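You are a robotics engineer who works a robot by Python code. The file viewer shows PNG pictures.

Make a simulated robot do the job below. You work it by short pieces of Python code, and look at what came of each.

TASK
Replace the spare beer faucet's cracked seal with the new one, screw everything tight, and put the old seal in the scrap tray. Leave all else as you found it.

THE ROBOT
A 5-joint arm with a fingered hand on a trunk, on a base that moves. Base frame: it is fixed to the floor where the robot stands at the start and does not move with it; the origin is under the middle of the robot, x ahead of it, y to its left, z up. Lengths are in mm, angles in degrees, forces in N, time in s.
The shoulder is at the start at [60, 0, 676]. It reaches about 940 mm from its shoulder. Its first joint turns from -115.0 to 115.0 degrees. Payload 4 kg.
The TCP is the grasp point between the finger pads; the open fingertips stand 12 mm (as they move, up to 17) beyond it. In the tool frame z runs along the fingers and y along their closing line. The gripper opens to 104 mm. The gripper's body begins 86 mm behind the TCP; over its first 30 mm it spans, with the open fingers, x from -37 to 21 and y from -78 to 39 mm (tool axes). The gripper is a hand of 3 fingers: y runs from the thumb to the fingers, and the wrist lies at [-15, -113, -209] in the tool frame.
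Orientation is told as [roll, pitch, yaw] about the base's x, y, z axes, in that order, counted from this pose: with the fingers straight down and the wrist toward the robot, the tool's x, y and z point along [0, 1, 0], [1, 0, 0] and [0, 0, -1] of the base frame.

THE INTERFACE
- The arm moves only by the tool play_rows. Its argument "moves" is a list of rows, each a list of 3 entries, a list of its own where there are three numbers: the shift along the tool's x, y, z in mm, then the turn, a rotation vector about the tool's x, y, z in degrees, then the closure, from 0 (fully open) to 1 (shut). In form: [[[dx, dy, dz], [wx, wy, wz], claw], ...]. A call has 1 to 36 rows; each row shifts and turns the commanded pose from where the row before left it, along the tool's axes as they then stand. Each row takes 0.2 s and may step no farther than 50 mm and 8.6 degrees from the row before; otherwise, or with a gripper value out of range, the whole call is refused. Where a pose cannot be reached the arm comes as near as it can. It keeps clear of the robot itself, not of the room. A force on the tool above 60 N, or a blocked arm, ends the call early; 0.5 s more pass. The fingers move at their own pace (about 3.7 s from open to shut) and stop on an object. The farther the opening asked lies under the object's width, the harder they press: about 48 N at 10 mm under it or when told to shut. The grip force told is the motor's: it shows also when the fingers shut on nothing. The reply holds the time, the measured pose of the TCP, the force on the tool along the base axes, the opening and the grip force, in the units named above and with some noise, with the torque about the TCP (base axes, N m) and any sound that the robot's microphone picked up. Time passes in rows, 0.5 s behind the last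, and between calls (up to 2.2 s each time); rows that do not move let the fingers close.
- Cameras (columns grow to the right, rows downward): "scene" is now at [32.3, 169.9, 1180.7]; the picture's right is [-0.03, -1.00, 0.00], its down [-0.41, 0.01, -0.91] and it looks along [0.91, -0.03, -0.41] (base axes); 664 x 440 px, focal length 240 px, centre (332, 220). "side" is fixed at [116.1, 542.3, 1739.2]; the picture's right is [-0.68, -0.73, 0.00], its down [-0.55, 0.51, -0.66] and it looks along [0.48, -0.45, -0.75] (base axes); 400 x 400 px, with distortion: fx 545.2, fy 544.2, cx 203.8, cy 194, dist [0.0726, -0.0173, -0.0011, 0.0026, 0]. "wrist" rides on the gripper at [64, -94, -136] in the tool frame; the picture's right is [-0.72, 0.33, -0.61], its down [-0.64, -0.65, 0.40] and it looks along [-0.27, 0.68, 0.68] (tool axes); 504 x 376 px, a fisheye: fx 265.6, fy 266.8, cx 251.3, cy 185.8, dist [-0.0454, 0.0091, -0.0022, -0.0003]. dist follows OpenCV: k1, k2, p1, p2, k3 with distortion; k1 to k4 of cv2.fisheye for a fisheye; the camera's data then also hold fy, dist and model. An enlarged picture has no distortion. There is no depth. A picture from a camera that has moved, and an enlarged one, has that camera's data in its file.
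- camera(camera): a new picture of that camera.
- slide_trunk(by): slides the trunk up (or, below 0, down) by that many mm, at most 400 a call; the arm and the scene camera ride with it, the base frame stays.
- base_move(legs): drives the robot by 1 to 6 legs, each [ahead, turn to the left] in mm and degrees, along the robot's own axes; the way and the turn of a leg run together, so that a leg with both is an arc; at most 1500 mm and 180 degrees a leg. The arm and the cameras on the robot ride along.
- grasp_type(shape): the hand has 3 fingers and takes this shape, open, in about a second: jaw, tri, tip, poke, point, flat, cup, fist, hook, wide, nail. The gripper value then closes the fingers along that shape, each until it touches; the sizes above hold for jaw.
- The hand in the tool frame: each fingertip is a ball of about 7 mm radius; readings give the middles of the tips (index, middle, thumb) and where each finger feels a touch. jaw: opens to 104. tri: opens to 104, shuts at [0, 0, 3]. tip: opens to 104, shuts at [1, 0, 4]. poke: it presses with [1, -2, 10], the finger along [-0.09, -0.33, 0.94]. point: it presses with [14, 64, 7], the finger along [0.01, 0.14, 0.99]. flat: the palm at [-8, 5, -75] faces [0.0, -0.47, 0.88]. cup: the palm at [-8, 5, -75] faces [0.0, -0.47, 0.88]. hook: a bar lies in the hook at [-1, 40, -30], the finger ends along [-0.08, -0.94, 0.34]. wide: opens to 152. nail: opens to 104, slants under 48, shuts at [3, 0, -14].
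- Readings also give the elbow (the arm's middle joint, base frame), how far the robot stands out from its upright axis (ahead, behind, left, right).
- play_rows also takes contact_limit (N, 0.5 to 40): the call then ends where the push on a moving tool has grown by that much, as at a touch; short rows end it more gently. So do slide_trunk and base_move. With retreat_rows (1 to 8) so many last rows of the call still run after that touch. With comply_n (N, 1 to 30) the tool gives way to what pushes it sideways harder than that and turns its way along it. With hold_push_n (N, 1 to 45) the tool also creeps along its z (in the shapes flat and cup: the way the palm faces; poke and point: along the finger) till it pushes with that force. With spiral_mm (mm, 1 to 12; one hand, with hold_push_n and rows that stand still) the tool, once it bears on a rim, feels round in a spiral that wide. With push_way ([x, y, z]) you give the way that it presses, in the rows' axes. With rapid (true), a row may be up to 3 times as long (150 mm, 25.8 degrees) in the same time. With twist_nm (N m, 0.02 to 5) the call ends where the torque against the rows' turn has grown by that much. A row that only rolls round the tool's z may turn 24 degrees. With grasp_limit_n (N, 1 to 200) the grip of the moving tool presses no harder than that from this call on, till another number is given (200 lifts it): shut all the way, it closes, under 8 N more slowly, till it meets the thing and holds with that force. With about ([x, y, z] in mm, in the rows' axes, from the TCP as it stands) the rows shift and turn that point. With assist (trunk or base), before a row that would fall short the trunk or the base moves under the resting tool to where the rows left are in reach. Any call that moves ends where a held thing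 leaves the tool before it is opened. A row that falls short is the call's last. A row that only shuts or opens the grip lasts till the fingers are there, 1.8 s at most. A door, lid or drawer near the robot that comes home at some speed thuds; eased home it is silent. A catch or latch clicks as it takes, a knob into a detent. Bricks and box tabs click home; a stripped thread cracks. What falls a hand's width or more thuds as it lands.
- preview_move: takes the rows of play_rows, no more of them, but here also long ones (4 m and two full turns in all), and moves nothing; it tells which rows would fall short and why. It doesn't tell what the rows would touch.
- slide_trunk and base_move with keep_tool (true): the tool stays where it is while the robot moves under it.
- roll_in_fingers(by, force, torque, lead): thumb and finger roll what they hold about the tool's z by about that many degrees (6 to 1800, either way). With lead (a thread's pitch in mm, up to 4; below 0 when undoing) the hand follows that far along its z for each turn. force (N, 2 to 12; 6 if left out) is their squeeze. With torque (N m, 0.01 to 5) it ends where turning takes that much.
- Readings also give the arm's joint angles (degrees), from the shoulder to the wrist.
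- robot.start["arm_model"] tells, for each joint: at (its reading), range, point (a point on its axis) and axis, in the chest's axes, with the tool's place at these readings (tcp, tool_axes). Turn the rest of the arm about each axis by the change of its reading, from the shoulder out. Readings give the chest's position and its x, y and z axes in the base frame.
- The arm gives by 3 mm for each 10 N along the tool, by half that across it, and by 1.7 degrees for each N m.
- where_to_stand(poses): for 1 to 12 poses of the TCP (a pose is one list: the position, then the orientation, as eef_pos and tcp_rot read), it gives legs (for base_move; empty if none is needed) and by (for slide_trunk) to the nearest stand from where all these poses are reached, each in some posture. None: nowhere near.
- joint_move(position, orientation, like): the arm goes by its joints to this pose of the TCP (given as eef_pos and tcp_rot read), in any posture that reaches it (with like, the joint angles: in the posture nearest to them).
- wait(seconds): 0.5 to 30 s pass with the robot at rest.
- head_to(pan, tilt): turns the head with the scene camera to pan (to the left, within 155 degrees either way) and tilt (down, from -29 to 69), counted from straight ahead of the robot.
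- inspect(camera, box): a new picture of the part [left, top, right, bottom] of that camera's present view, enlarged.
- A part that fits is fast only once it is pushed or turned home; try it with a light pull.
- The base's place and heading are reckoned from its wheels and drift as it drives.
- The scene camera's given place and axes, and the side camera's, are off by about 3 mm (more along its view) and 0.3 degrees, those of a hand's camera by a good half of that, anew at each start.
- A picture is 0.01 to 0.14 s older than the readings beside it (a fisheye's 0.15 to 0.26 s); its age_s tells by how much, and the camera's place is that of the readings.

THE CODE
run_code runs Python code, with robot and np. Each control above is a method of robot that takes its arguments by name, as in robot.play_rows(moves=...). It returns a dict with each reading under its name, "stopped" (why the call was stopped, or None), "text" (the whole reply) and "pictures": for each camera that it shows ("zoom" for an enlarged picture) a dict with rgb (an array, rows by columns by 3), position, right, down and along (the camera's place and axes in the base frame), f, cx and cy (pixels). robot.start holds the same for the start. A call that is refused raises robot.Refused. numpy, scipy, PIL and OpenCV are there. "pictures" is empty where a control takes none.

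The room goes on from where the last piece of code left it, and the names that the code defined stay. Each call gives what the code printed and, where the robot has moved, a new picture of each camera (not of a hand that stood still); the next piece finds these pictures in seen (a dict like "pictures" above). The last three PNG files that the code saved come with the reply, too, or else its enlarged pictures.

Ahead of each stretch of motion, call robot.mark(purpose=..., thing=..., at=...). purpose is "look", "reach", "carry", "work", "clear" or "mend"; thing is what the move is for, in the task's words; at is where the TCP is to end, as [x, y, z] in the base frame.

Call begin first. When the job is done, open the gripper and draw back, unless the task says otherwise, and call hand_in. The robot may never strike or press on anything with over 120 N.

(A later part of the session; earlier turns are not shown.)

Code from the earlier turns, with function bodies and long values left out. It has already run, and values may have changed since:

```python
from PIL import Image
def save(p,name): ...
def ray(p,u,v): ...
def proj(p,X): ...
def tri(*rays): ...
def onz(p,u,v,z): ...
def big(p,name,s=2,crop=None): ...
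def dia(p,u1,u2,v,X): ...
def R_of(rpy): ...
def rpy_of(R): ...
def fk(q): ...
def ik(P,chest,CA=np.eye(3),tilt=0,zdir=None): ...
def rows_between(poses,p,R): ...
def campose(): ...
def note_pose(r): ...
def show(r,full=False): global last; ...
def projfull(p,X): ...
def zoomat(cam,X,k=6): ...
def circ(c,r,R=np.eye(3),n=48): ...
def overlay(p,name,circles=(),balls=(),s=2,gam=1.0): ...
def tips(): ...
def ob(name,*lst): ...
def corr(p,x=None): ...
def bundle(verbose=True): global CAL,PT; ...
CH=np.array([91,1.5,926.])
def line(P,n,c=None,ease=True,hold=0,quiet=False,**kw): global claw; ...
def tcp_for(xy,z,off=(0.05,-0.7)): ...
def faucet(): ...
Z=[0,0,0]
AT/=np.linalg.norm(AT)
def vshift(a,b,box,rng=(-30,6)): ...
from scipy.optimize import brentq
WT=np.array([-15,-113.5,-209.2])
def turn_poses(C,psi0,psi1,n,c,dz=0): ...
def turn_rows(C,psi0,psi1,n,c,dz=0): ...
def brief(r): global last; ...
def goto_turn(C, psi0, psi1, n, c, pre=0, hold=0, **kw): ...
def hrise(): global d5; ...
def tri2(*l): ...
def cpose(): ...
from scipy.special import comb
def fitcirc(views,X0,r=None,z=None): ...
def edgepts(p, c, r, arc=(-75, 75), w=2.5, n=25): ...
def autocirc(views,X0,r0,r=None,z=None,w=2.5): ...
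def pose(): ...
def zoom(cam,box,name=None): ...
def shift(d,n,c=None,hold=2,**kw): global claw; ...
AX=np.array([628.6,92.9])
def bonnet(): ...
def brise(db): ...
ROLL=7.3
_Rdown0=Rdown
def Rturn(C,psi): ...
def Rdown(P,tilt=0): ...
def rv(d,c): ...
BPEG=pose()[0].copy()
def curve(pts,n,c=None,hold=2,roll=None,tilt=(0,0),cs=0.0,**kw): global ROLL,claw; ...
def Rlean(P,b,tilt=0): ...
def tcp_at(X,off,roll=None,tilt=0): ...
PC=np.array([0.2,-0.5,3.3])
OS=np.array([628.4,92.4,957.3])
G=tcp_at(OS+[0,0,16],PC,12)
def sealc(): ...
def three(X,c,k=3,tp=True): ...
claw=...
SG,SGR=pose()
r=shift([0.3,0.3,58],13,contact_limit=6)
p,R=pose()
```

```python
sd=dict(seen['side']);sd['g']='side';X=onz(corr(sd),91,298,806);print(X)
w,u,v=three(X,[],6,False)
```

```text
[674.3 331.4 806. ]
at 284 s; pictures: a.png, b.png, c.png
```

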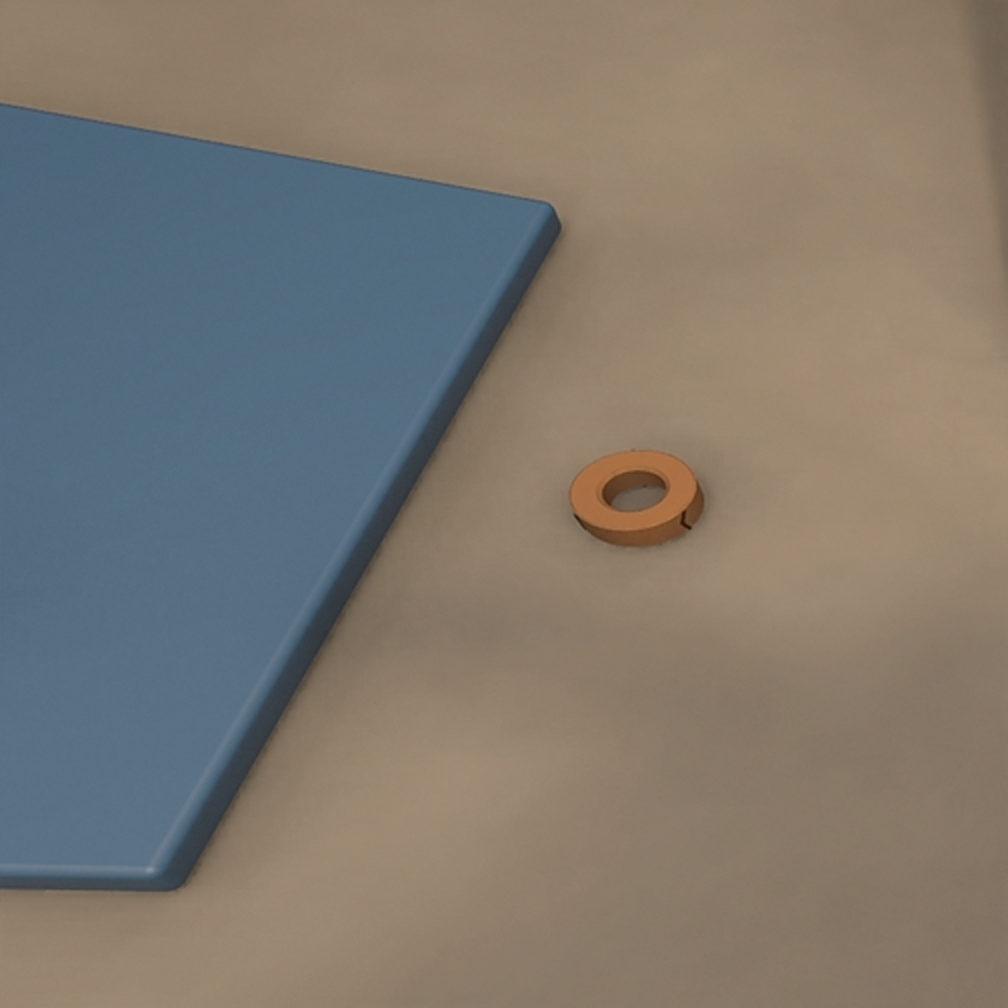

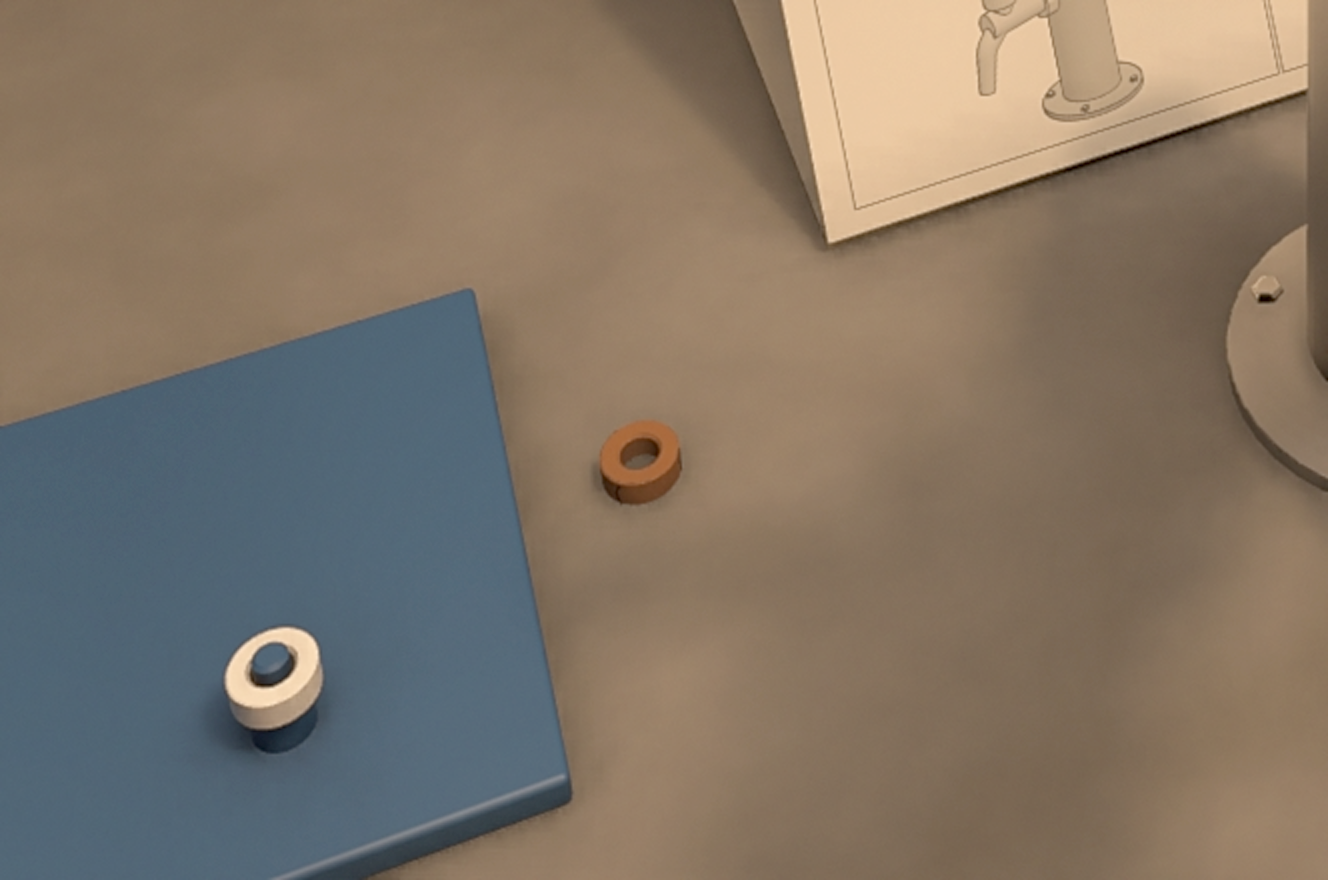

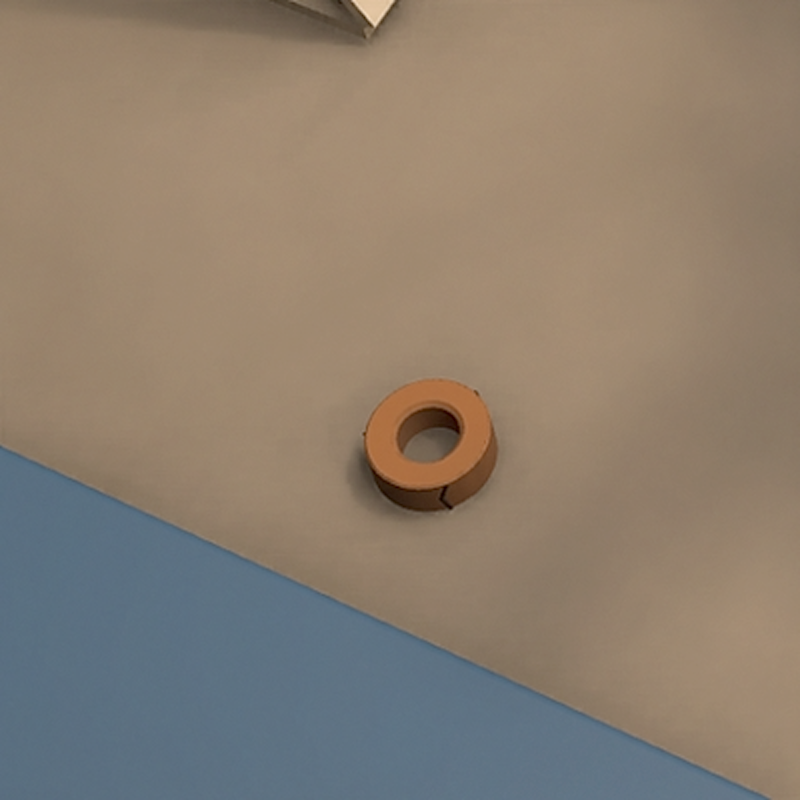

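```python
X=tri2((w,634,491),(u,640,453),(v,430,434));print(X)
f=autocirc([(u,(-180,170)),(v,(-180,170))],X[0],10.2);print(f);OT=f[0][:3]
robot.mark(purpose='mend',thing='old cracked seal',at=[OT[0],OT[1],830])
r=robot.grasp_type(shape='nail');claw=0;brief(r)
G=tcp_at([OT[0],OT[1],826],np.array([2,0,0]),0)
p=pose()[0]
r=curve([p+[0,90,15],[G[0]-15,G[1],1010],[G[0],G[1],900],G],16,c=0.70,roll=0)
oc=[(OT,10.2),(OT-[0,0,8],10.2)]
w,u,v=three(OT+[0,0,15],oc,3)
```

```text
(array([676.9, 331.4, 801.7]), [1.0, 1.5, 0.9])
(array([673.87, 331.96, 806.06,  10.28]), 0.098, [25, 25])
t 284.7 pinch [ 627.7   92.1 1013.6] rpy [12.1 -0.1 -7.8] F [-0.1, 0.5, 0.1] T [-0.04, 0.01, 0.02] w 96.2 0.0 None None 
time: 288.6
eef_pos: [673.4, 330.4, 825.5]
tcp_rot: [0.0, 0.4, 30.8]
ft_force: [-0.3, 0.2, -0.2]
mean force: [-0.22, -0.05, -0.38]
wrist_torque: [0.02, 0.02, 0.04]
grip_width: 31.5
finger_force: 0.1
fingertips: [[2.1, 22.6, -12.7], [-8.7, -3.7, -47.0], [1.7, -23.9, -15.3]]
joint angles: [-30.8, 28.2, 0.0, 96.6, 0.0, 18.5, 0.2]
joints allow a turn about the tool's z of: [0.0, 0.0]
chest position: [91.1, 1.5, 926.0]
POSE [674.1 330.5 826.7] [ 0.04  0.17 30.73] stopped: None
at 289 s; pictures: scene, wrist, side, a.png, b.png, c.png
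```

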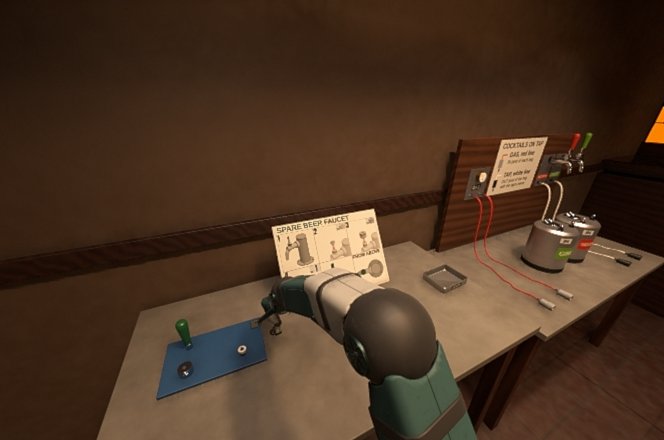

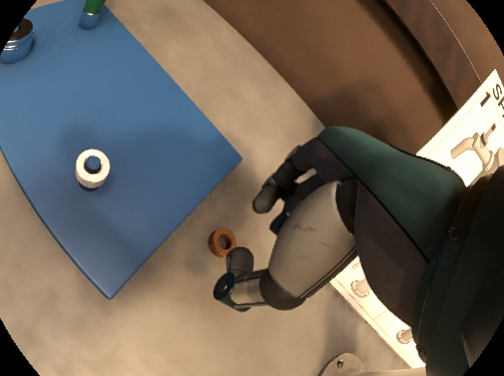

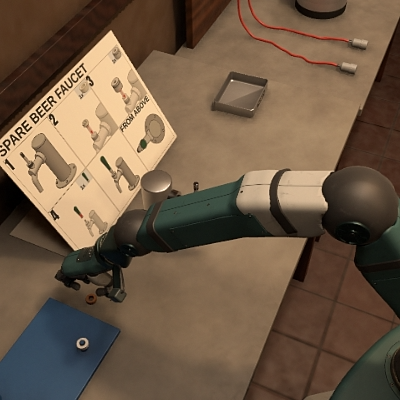

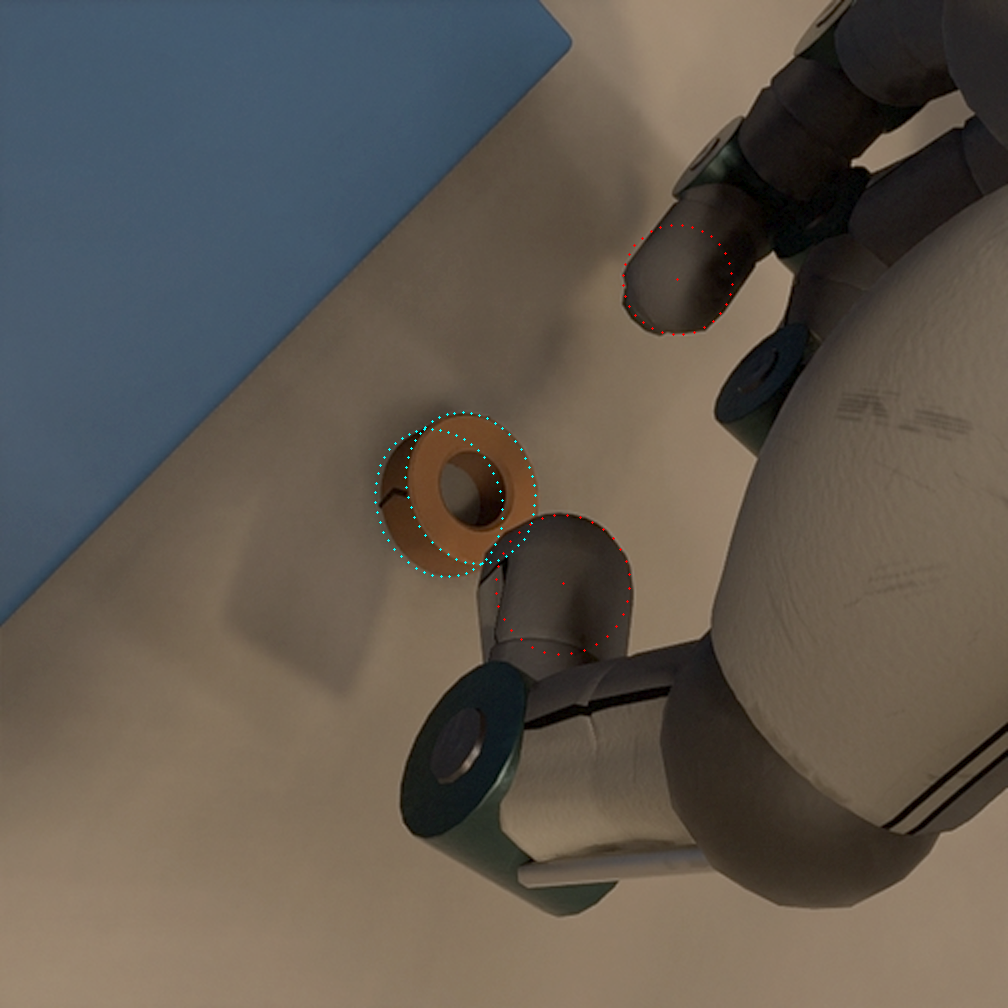

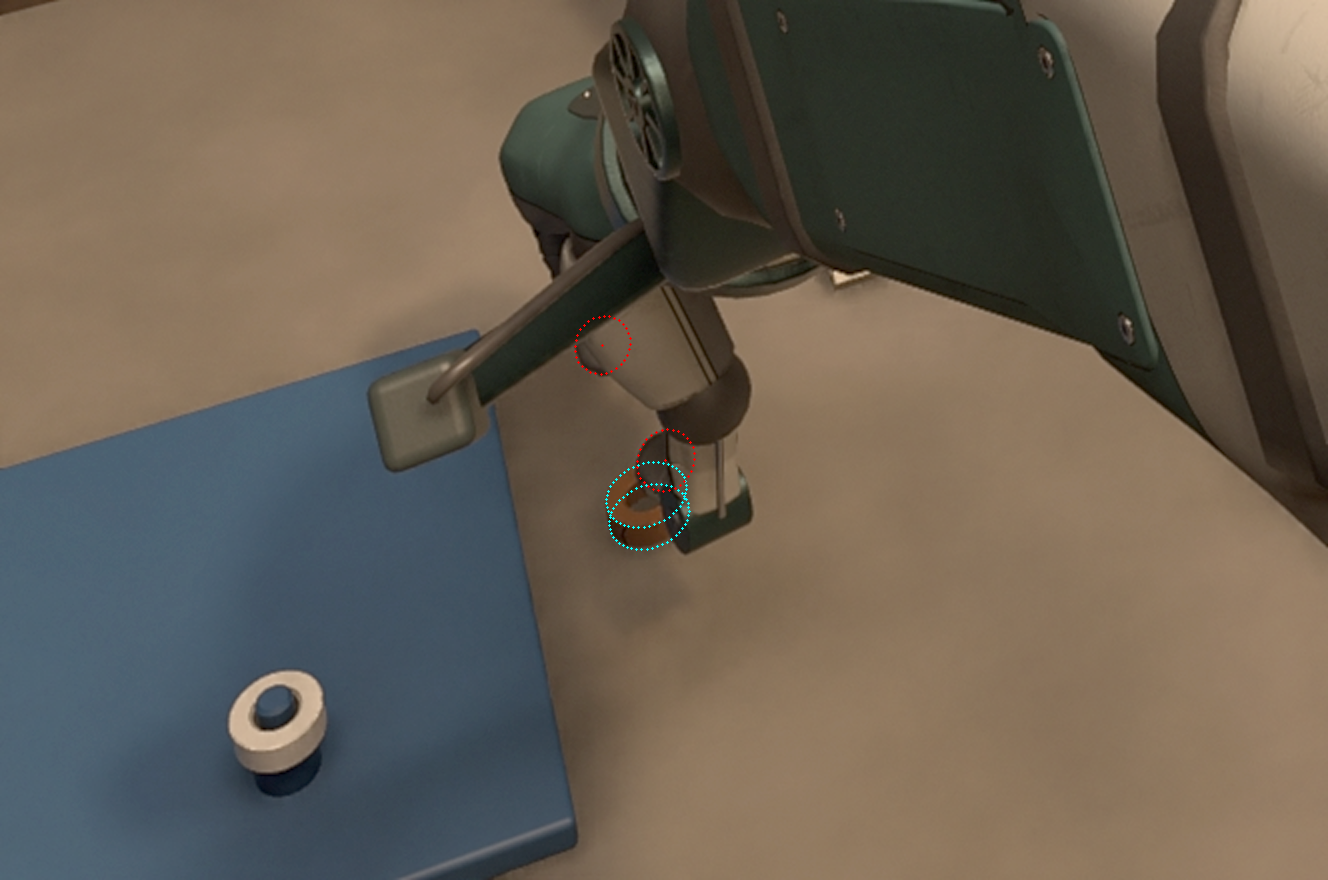

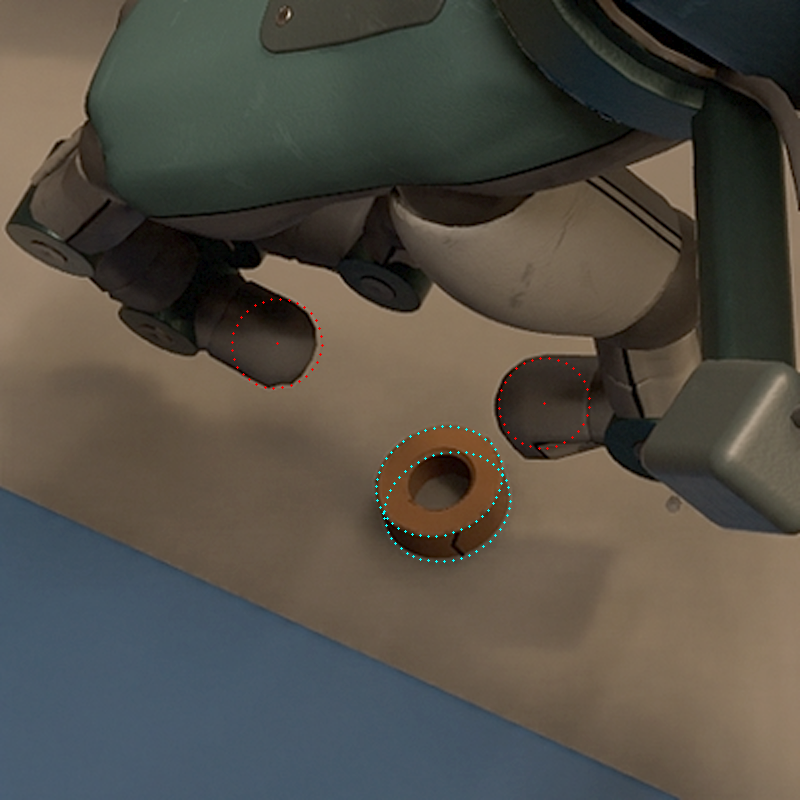

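```python
p,R=pose()
f=autocirc([(w,(-280,60)),(v,(-180,170))],OT,10.2);print(f,R.T@(f[0][:3]-p))
f2=autocirc([(w,(-70,70))],f[0][:3]-[0,0,8],10.3,r=10.3);print(f2)
X,e=tri2((w,458,745),(v,640,450),(u,673,522));print('thumb IP',R.T@(X-p),e)
NS=PT['seal'].copy()
wn=zoomat('wrist',NS,6);vn=zoomat('side',NS,6)
fn=autocirc([(wn,(-180,170)),(vn,(-180,170)),(u,(-180,170))],NS,10.2,w=5);print(fn)
overlay(corr(wn),'a.png',[(fn[0][:3],fn[0][3])],gam=.8)
```

```text
(array([673.88, 331.88, 806.31,  10.26]), 0.126, [22, 25]) [ 1.25776539  0.61922317 20.34780639]
(array([675.22, 331.5 , 797.31,  10.3 ]), 0.017, [25])
thumb IP [  6.49287122 -43.83828669 -17.10419467] [1.2, 1.3, 0.5]
(array([596.31, 400.5 , 827.93,  10.3 ]), 0.056, [25, 25, 25])
at 289 s; pictures: a.png
```

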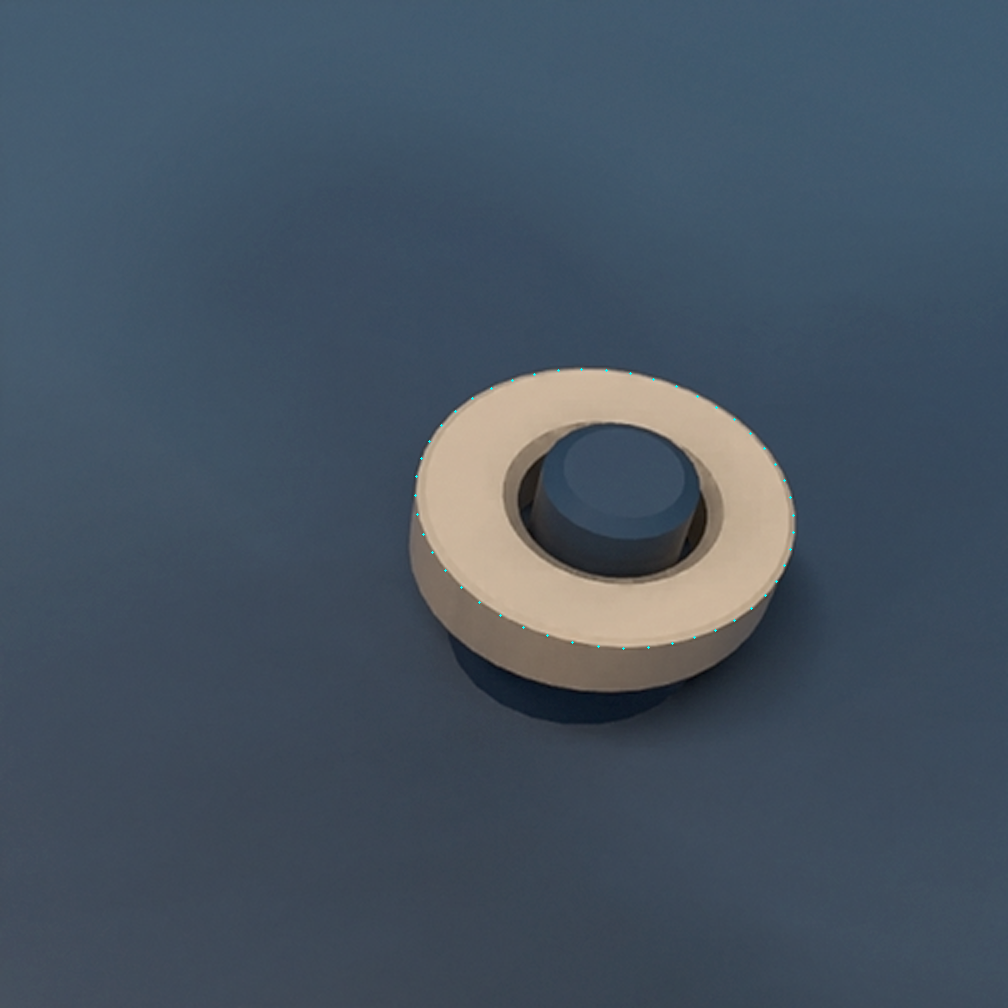

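```python
robot.mark(purpose='mend',thing='old cracked seal',at=[675.5,330.4,797])
r=shift(R@np.array([-0.8,1.2,0])*[1,1,0]+[0,0,-29.5],7,contact_limit=3)
w,u,v=three(OT,oc,4)
p,R=pose()
f=autocirc([(w,(-250,20))],OT,10.25,z=806.3,w=6);print(f,R.T@(f[0][:3]-p))
f=autocirc([(w,(-250,20))],f[0][:3],10.25,r=10.26);print(f,R.T@(f[0][:3]-p))
```

```text
time: 290.7
eef_pos: [675.0, 331.2, 796.5]
tcp_rot: [0.0, 0.4, 30.8]
ft_force: [-0.5, -0.6, -0.2]
mean force: [-0.28, -0.11, -0.07]
wrist_torque: [0.0, -0.02, 0.0]
grip_width: 31.5
finger_force: 0.1
fingertips: [[2.1, 22.6, -12.7], [-8.7, -3.7, -47.0], [1.7, -23.9, -15.3]]
joint angles: [-30.8, 31.0, 0.0, 97.4, 0.0, 14.8, 0.2]
joints allow a turn about the tool's z of: [0.0, 0.0]
chest position: [91.1, 1.5, 926.0]
POSE [675.1 331.  797. ] [1.00e-02 3.00e-01 3.07e+01] stopped: None
(array([673.02, 331.83, 806.3 ,  10.2 ]), 0.047, [25]) [ 1.82668683 -1.42997868 -9.3202202 ]
(array([673.72, 331.79, 805.5 ,  10.26]), 0.047, [25]) [ 1.4347779  -0.84431493 -8.52334796]
at 291 s; pictures: scene, wrist, side, a.png, b.png, c.png
```

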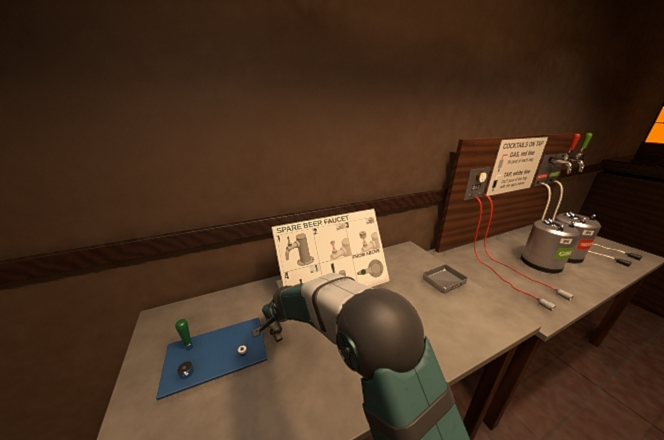

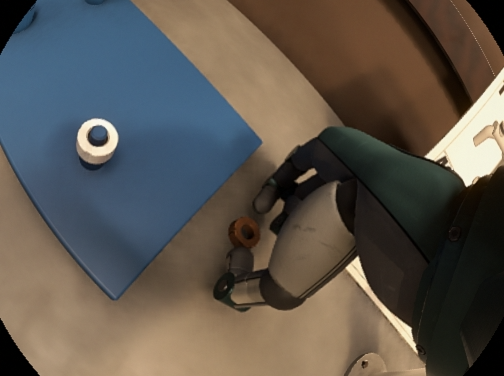

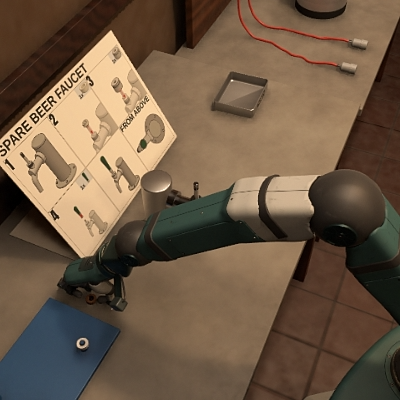

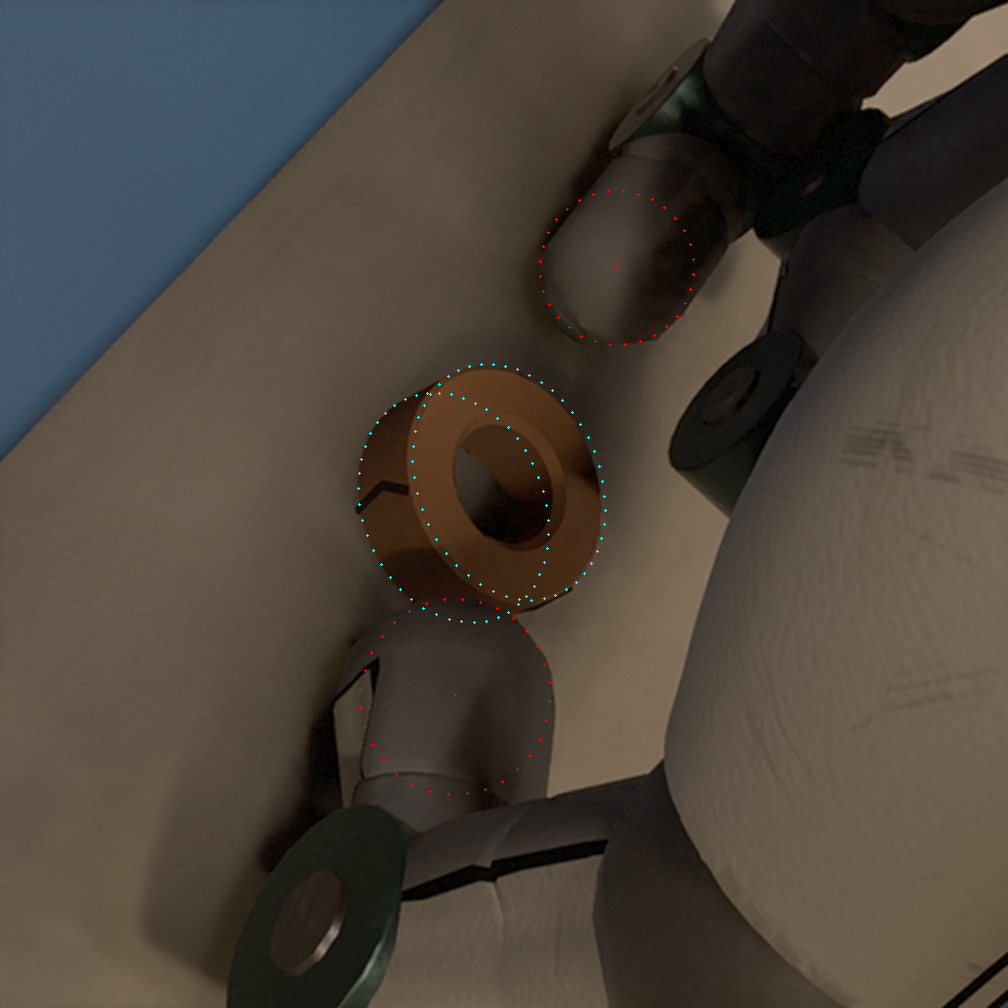

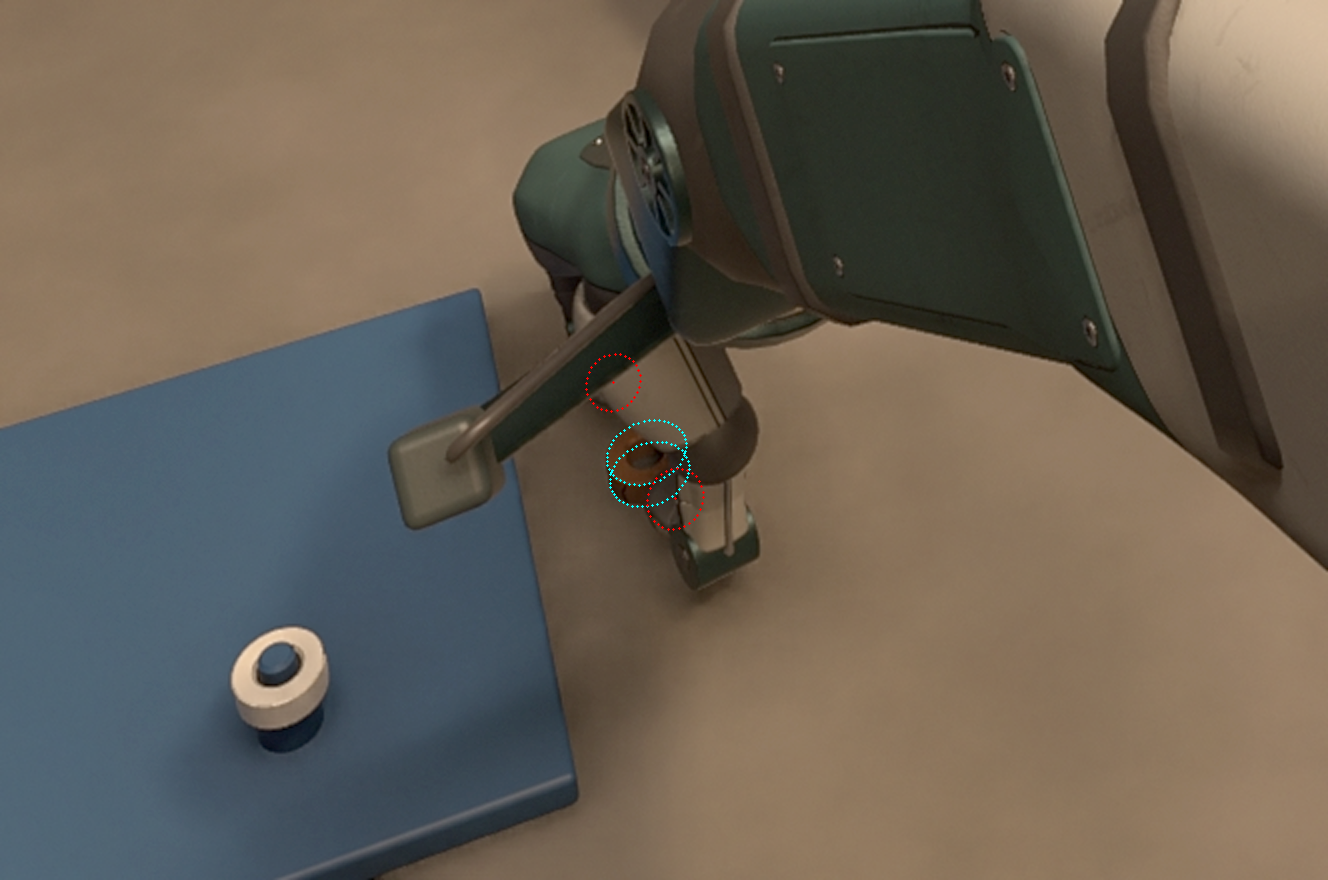

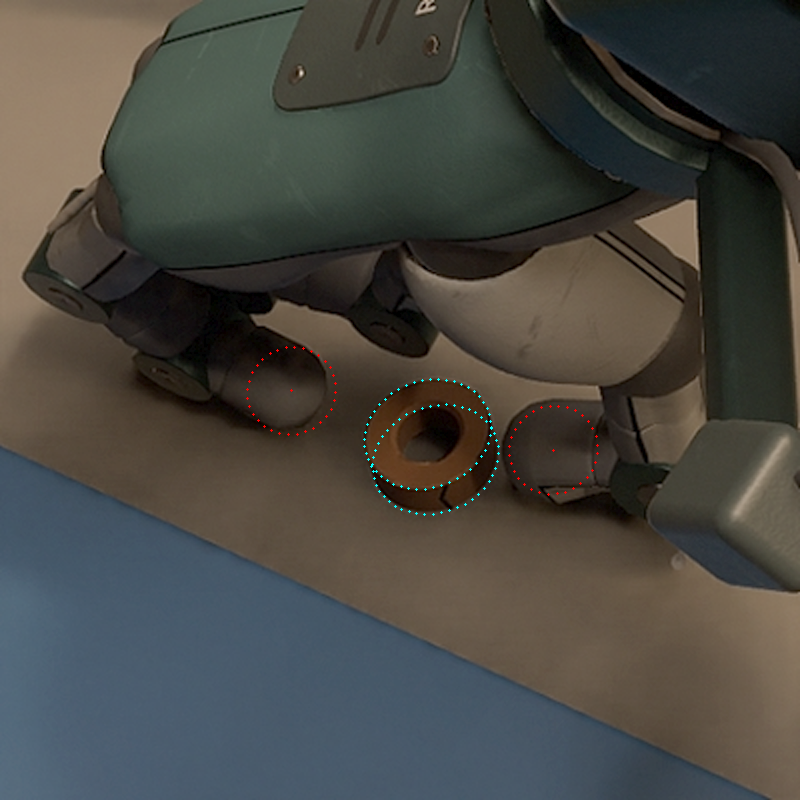

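```python
robot.mark(purpose='mend',thing='old cracked seal',at=[675,331,792])
r=robot.play_rows(moves=[[Z,Z,claw]]*6,hold_push_n=3);show(r)
r=robot.play_rows(moves=[[Z,Z,1.0]]*6,hold_push_n=3,grasp_limit_n=5);claw=1.0;show(r)
w,u,v=three(OT,[],4,False)
```

```text
time: 292.1
eef_pos: [677.4, 331.3, 793.2]
tcp_rot: [0.1, 0.0, 30.7]
ft_force: [1.7, -0.5, 1.8]
mean force: [0.34, -0.27, 1.0]
wrist_torque: [0.01, -0.03, -0.03]
grip_width: 31.3
finger_force: 0.1
fingertips: [[1.9, 22.9, -14.1], [-8.7, -3.7, -47.0], [1.7, -23.9, -15.3]]
touch: [[5.2, 18.8, -7.2], -, [2.0, -24.2, -7.9]]
joint angles: [-30.8, 31.4, 0.0, 97.6, 0.0, 14.1, 0.2]
joints allow a turn about the tool's z of: [0.0, 0.0]
chest position: [91.1, 1.5, 926.0]
POSE [676.8 331.4 793.6] [ 0.11  0.1  30.79] stopped: None
time: 294.3
eef_pos: [675.0, 332.4, 793.3]
tcp_rot: [0.1, 0.1, 30.7]
ft_force: [-0.9, -0.4, 2.4]
mean force: [-0.63, -0.25, 2.47]
wrist_torque: [0.06, -0.01, 0.0]
grip_width: 15.5
finger_force: 5.1
fingertips: [[3.4, 13.9, -14.2], [-8.8, -4.1, -56.9], [2.8, -17.2, -14.8]]
touch: [[2.2, 10.6, -11.3], -, [2.0, -11.5, -12.9]]
joint angles: [-30.9, 31.3, 0.0, 97.7, 0.0, 14.1, 0.2]
joints allow a turn about the tool's z of: [0.0, 0.0]
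chest position: [90.9, 1.4, 926.0]
POSE [674.6 331.6 794.3] [ 0.07  0.17 30.75] stopped: None
at 294 s; pictures: scene, wrist, side, a.png, b.png, c.png
```

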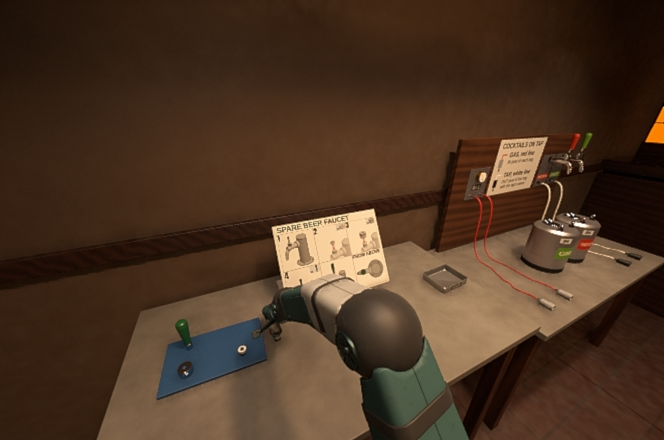

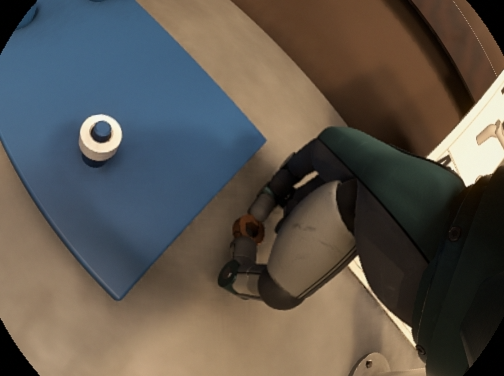

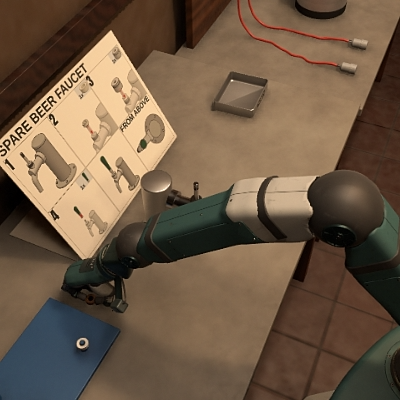

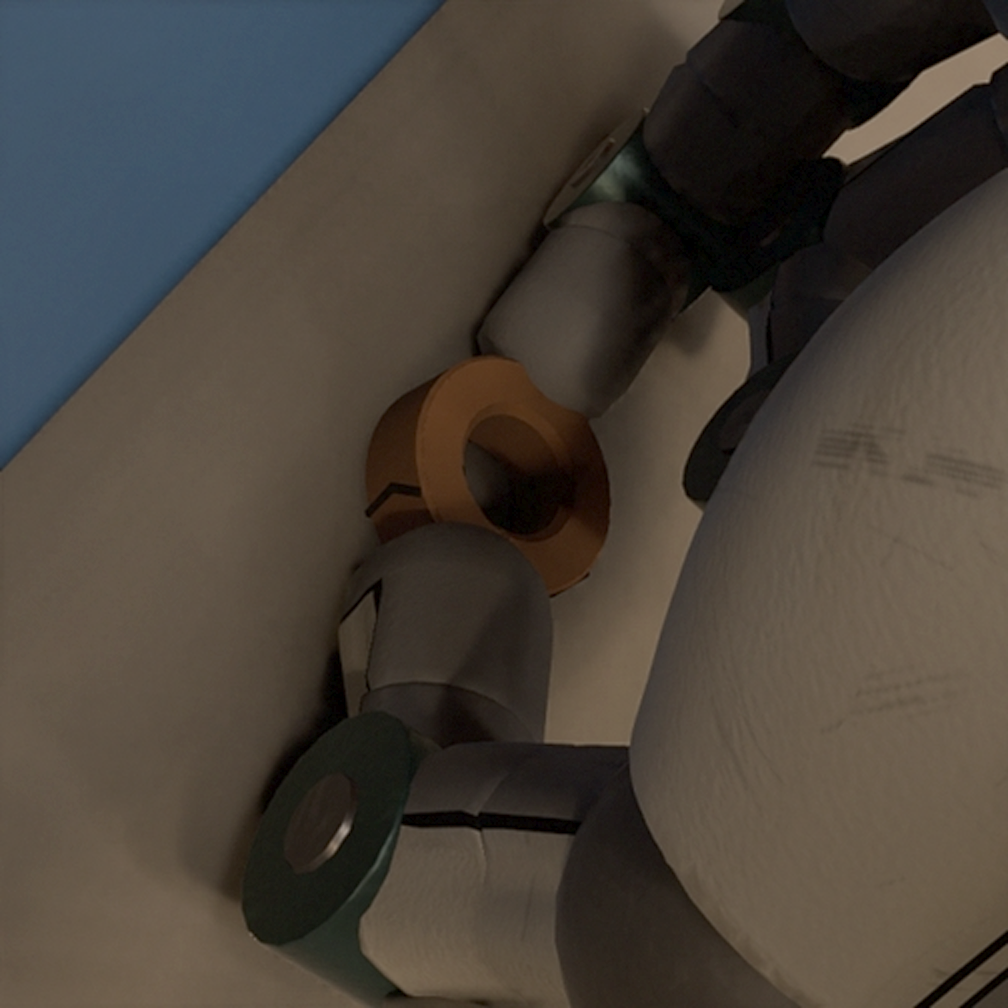

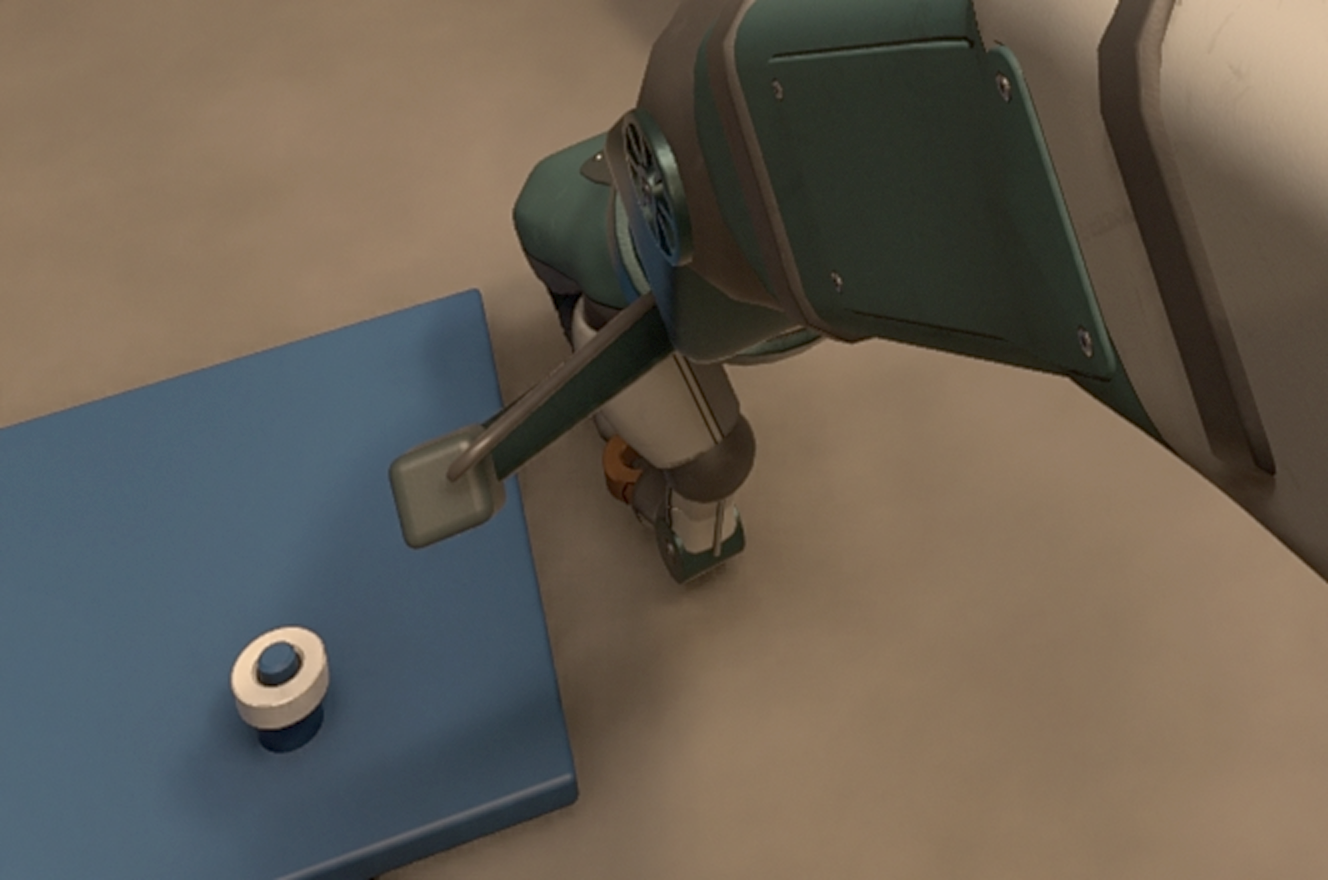

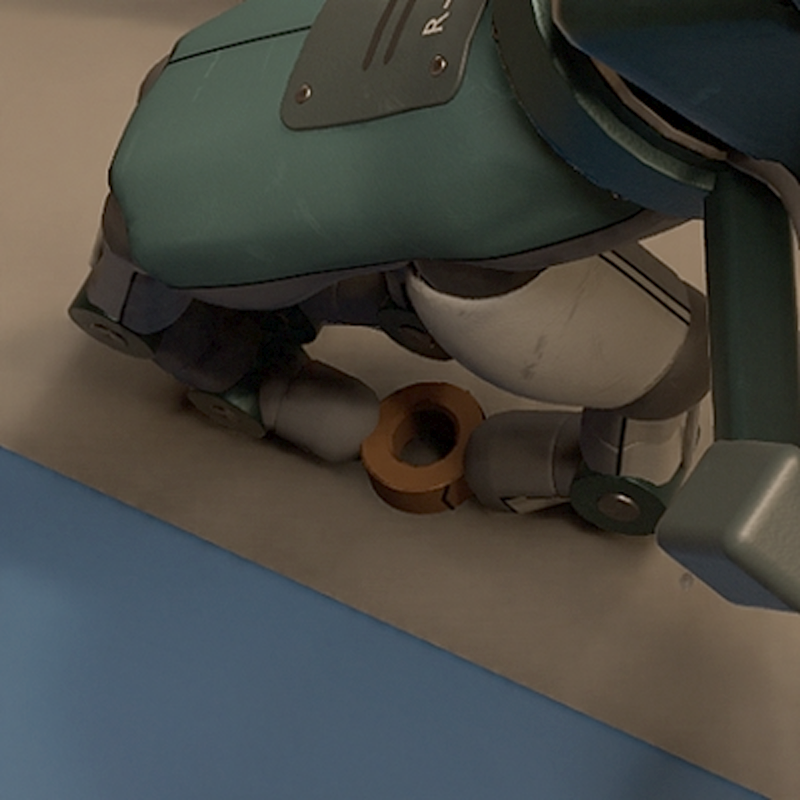

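```python
robot.mark(purpose='mend',thing='old cracked seal',at=[675,331.5,810])
p0,R=pose();wo0=zoom('wrist',[205,195,289,258])
r=shift([0,0,16],3,hold=4)
wo1=zoom('wrist',[205,195,289,258])
Image.fromarray(np.hstack([wo0['rgb'],wo1['rgb']])).resize((1512,756)).save('a.png')
v=zoomat('side',OT+[0,0,10]);overlay(corr(v),'c.png',gam=.7)
```

```text
time: 295.8
eef_pos: [677.1, 332.5, 806.5]
tcp_rot: [0.1, 0.1, 30.7]
ft_force: [0.2, -0.5, 0.1]
mean force: [0.02, -0.49, -0.48]
wrist_torque: [0.02, 0.0, 0.0]
grip_width: 15.3
finger_force: 4.9
fingertips: [[3.4, 13.9, -14.2], [-8.8, -4.1, -56.9], [2.8, -17.2, -14.8]]
touch: [[3.5, 8.8, -12.8], -, [2.2, -10.7, -14.0]]
joint angles: [-30.9, 30.2, 0.0, 97.0, 0.0, 16.1, 0.2]
joints allow a turn about the tool's z of: [0.0, 0.0]
chest position: [91.1, 1.5, 926.0]
POSE [676.6 331.9 806.8] [ 0.08  0.24 30.71] stopped: None
at 296 s; pictures: scene, wrist, side, a.png, c.png
```

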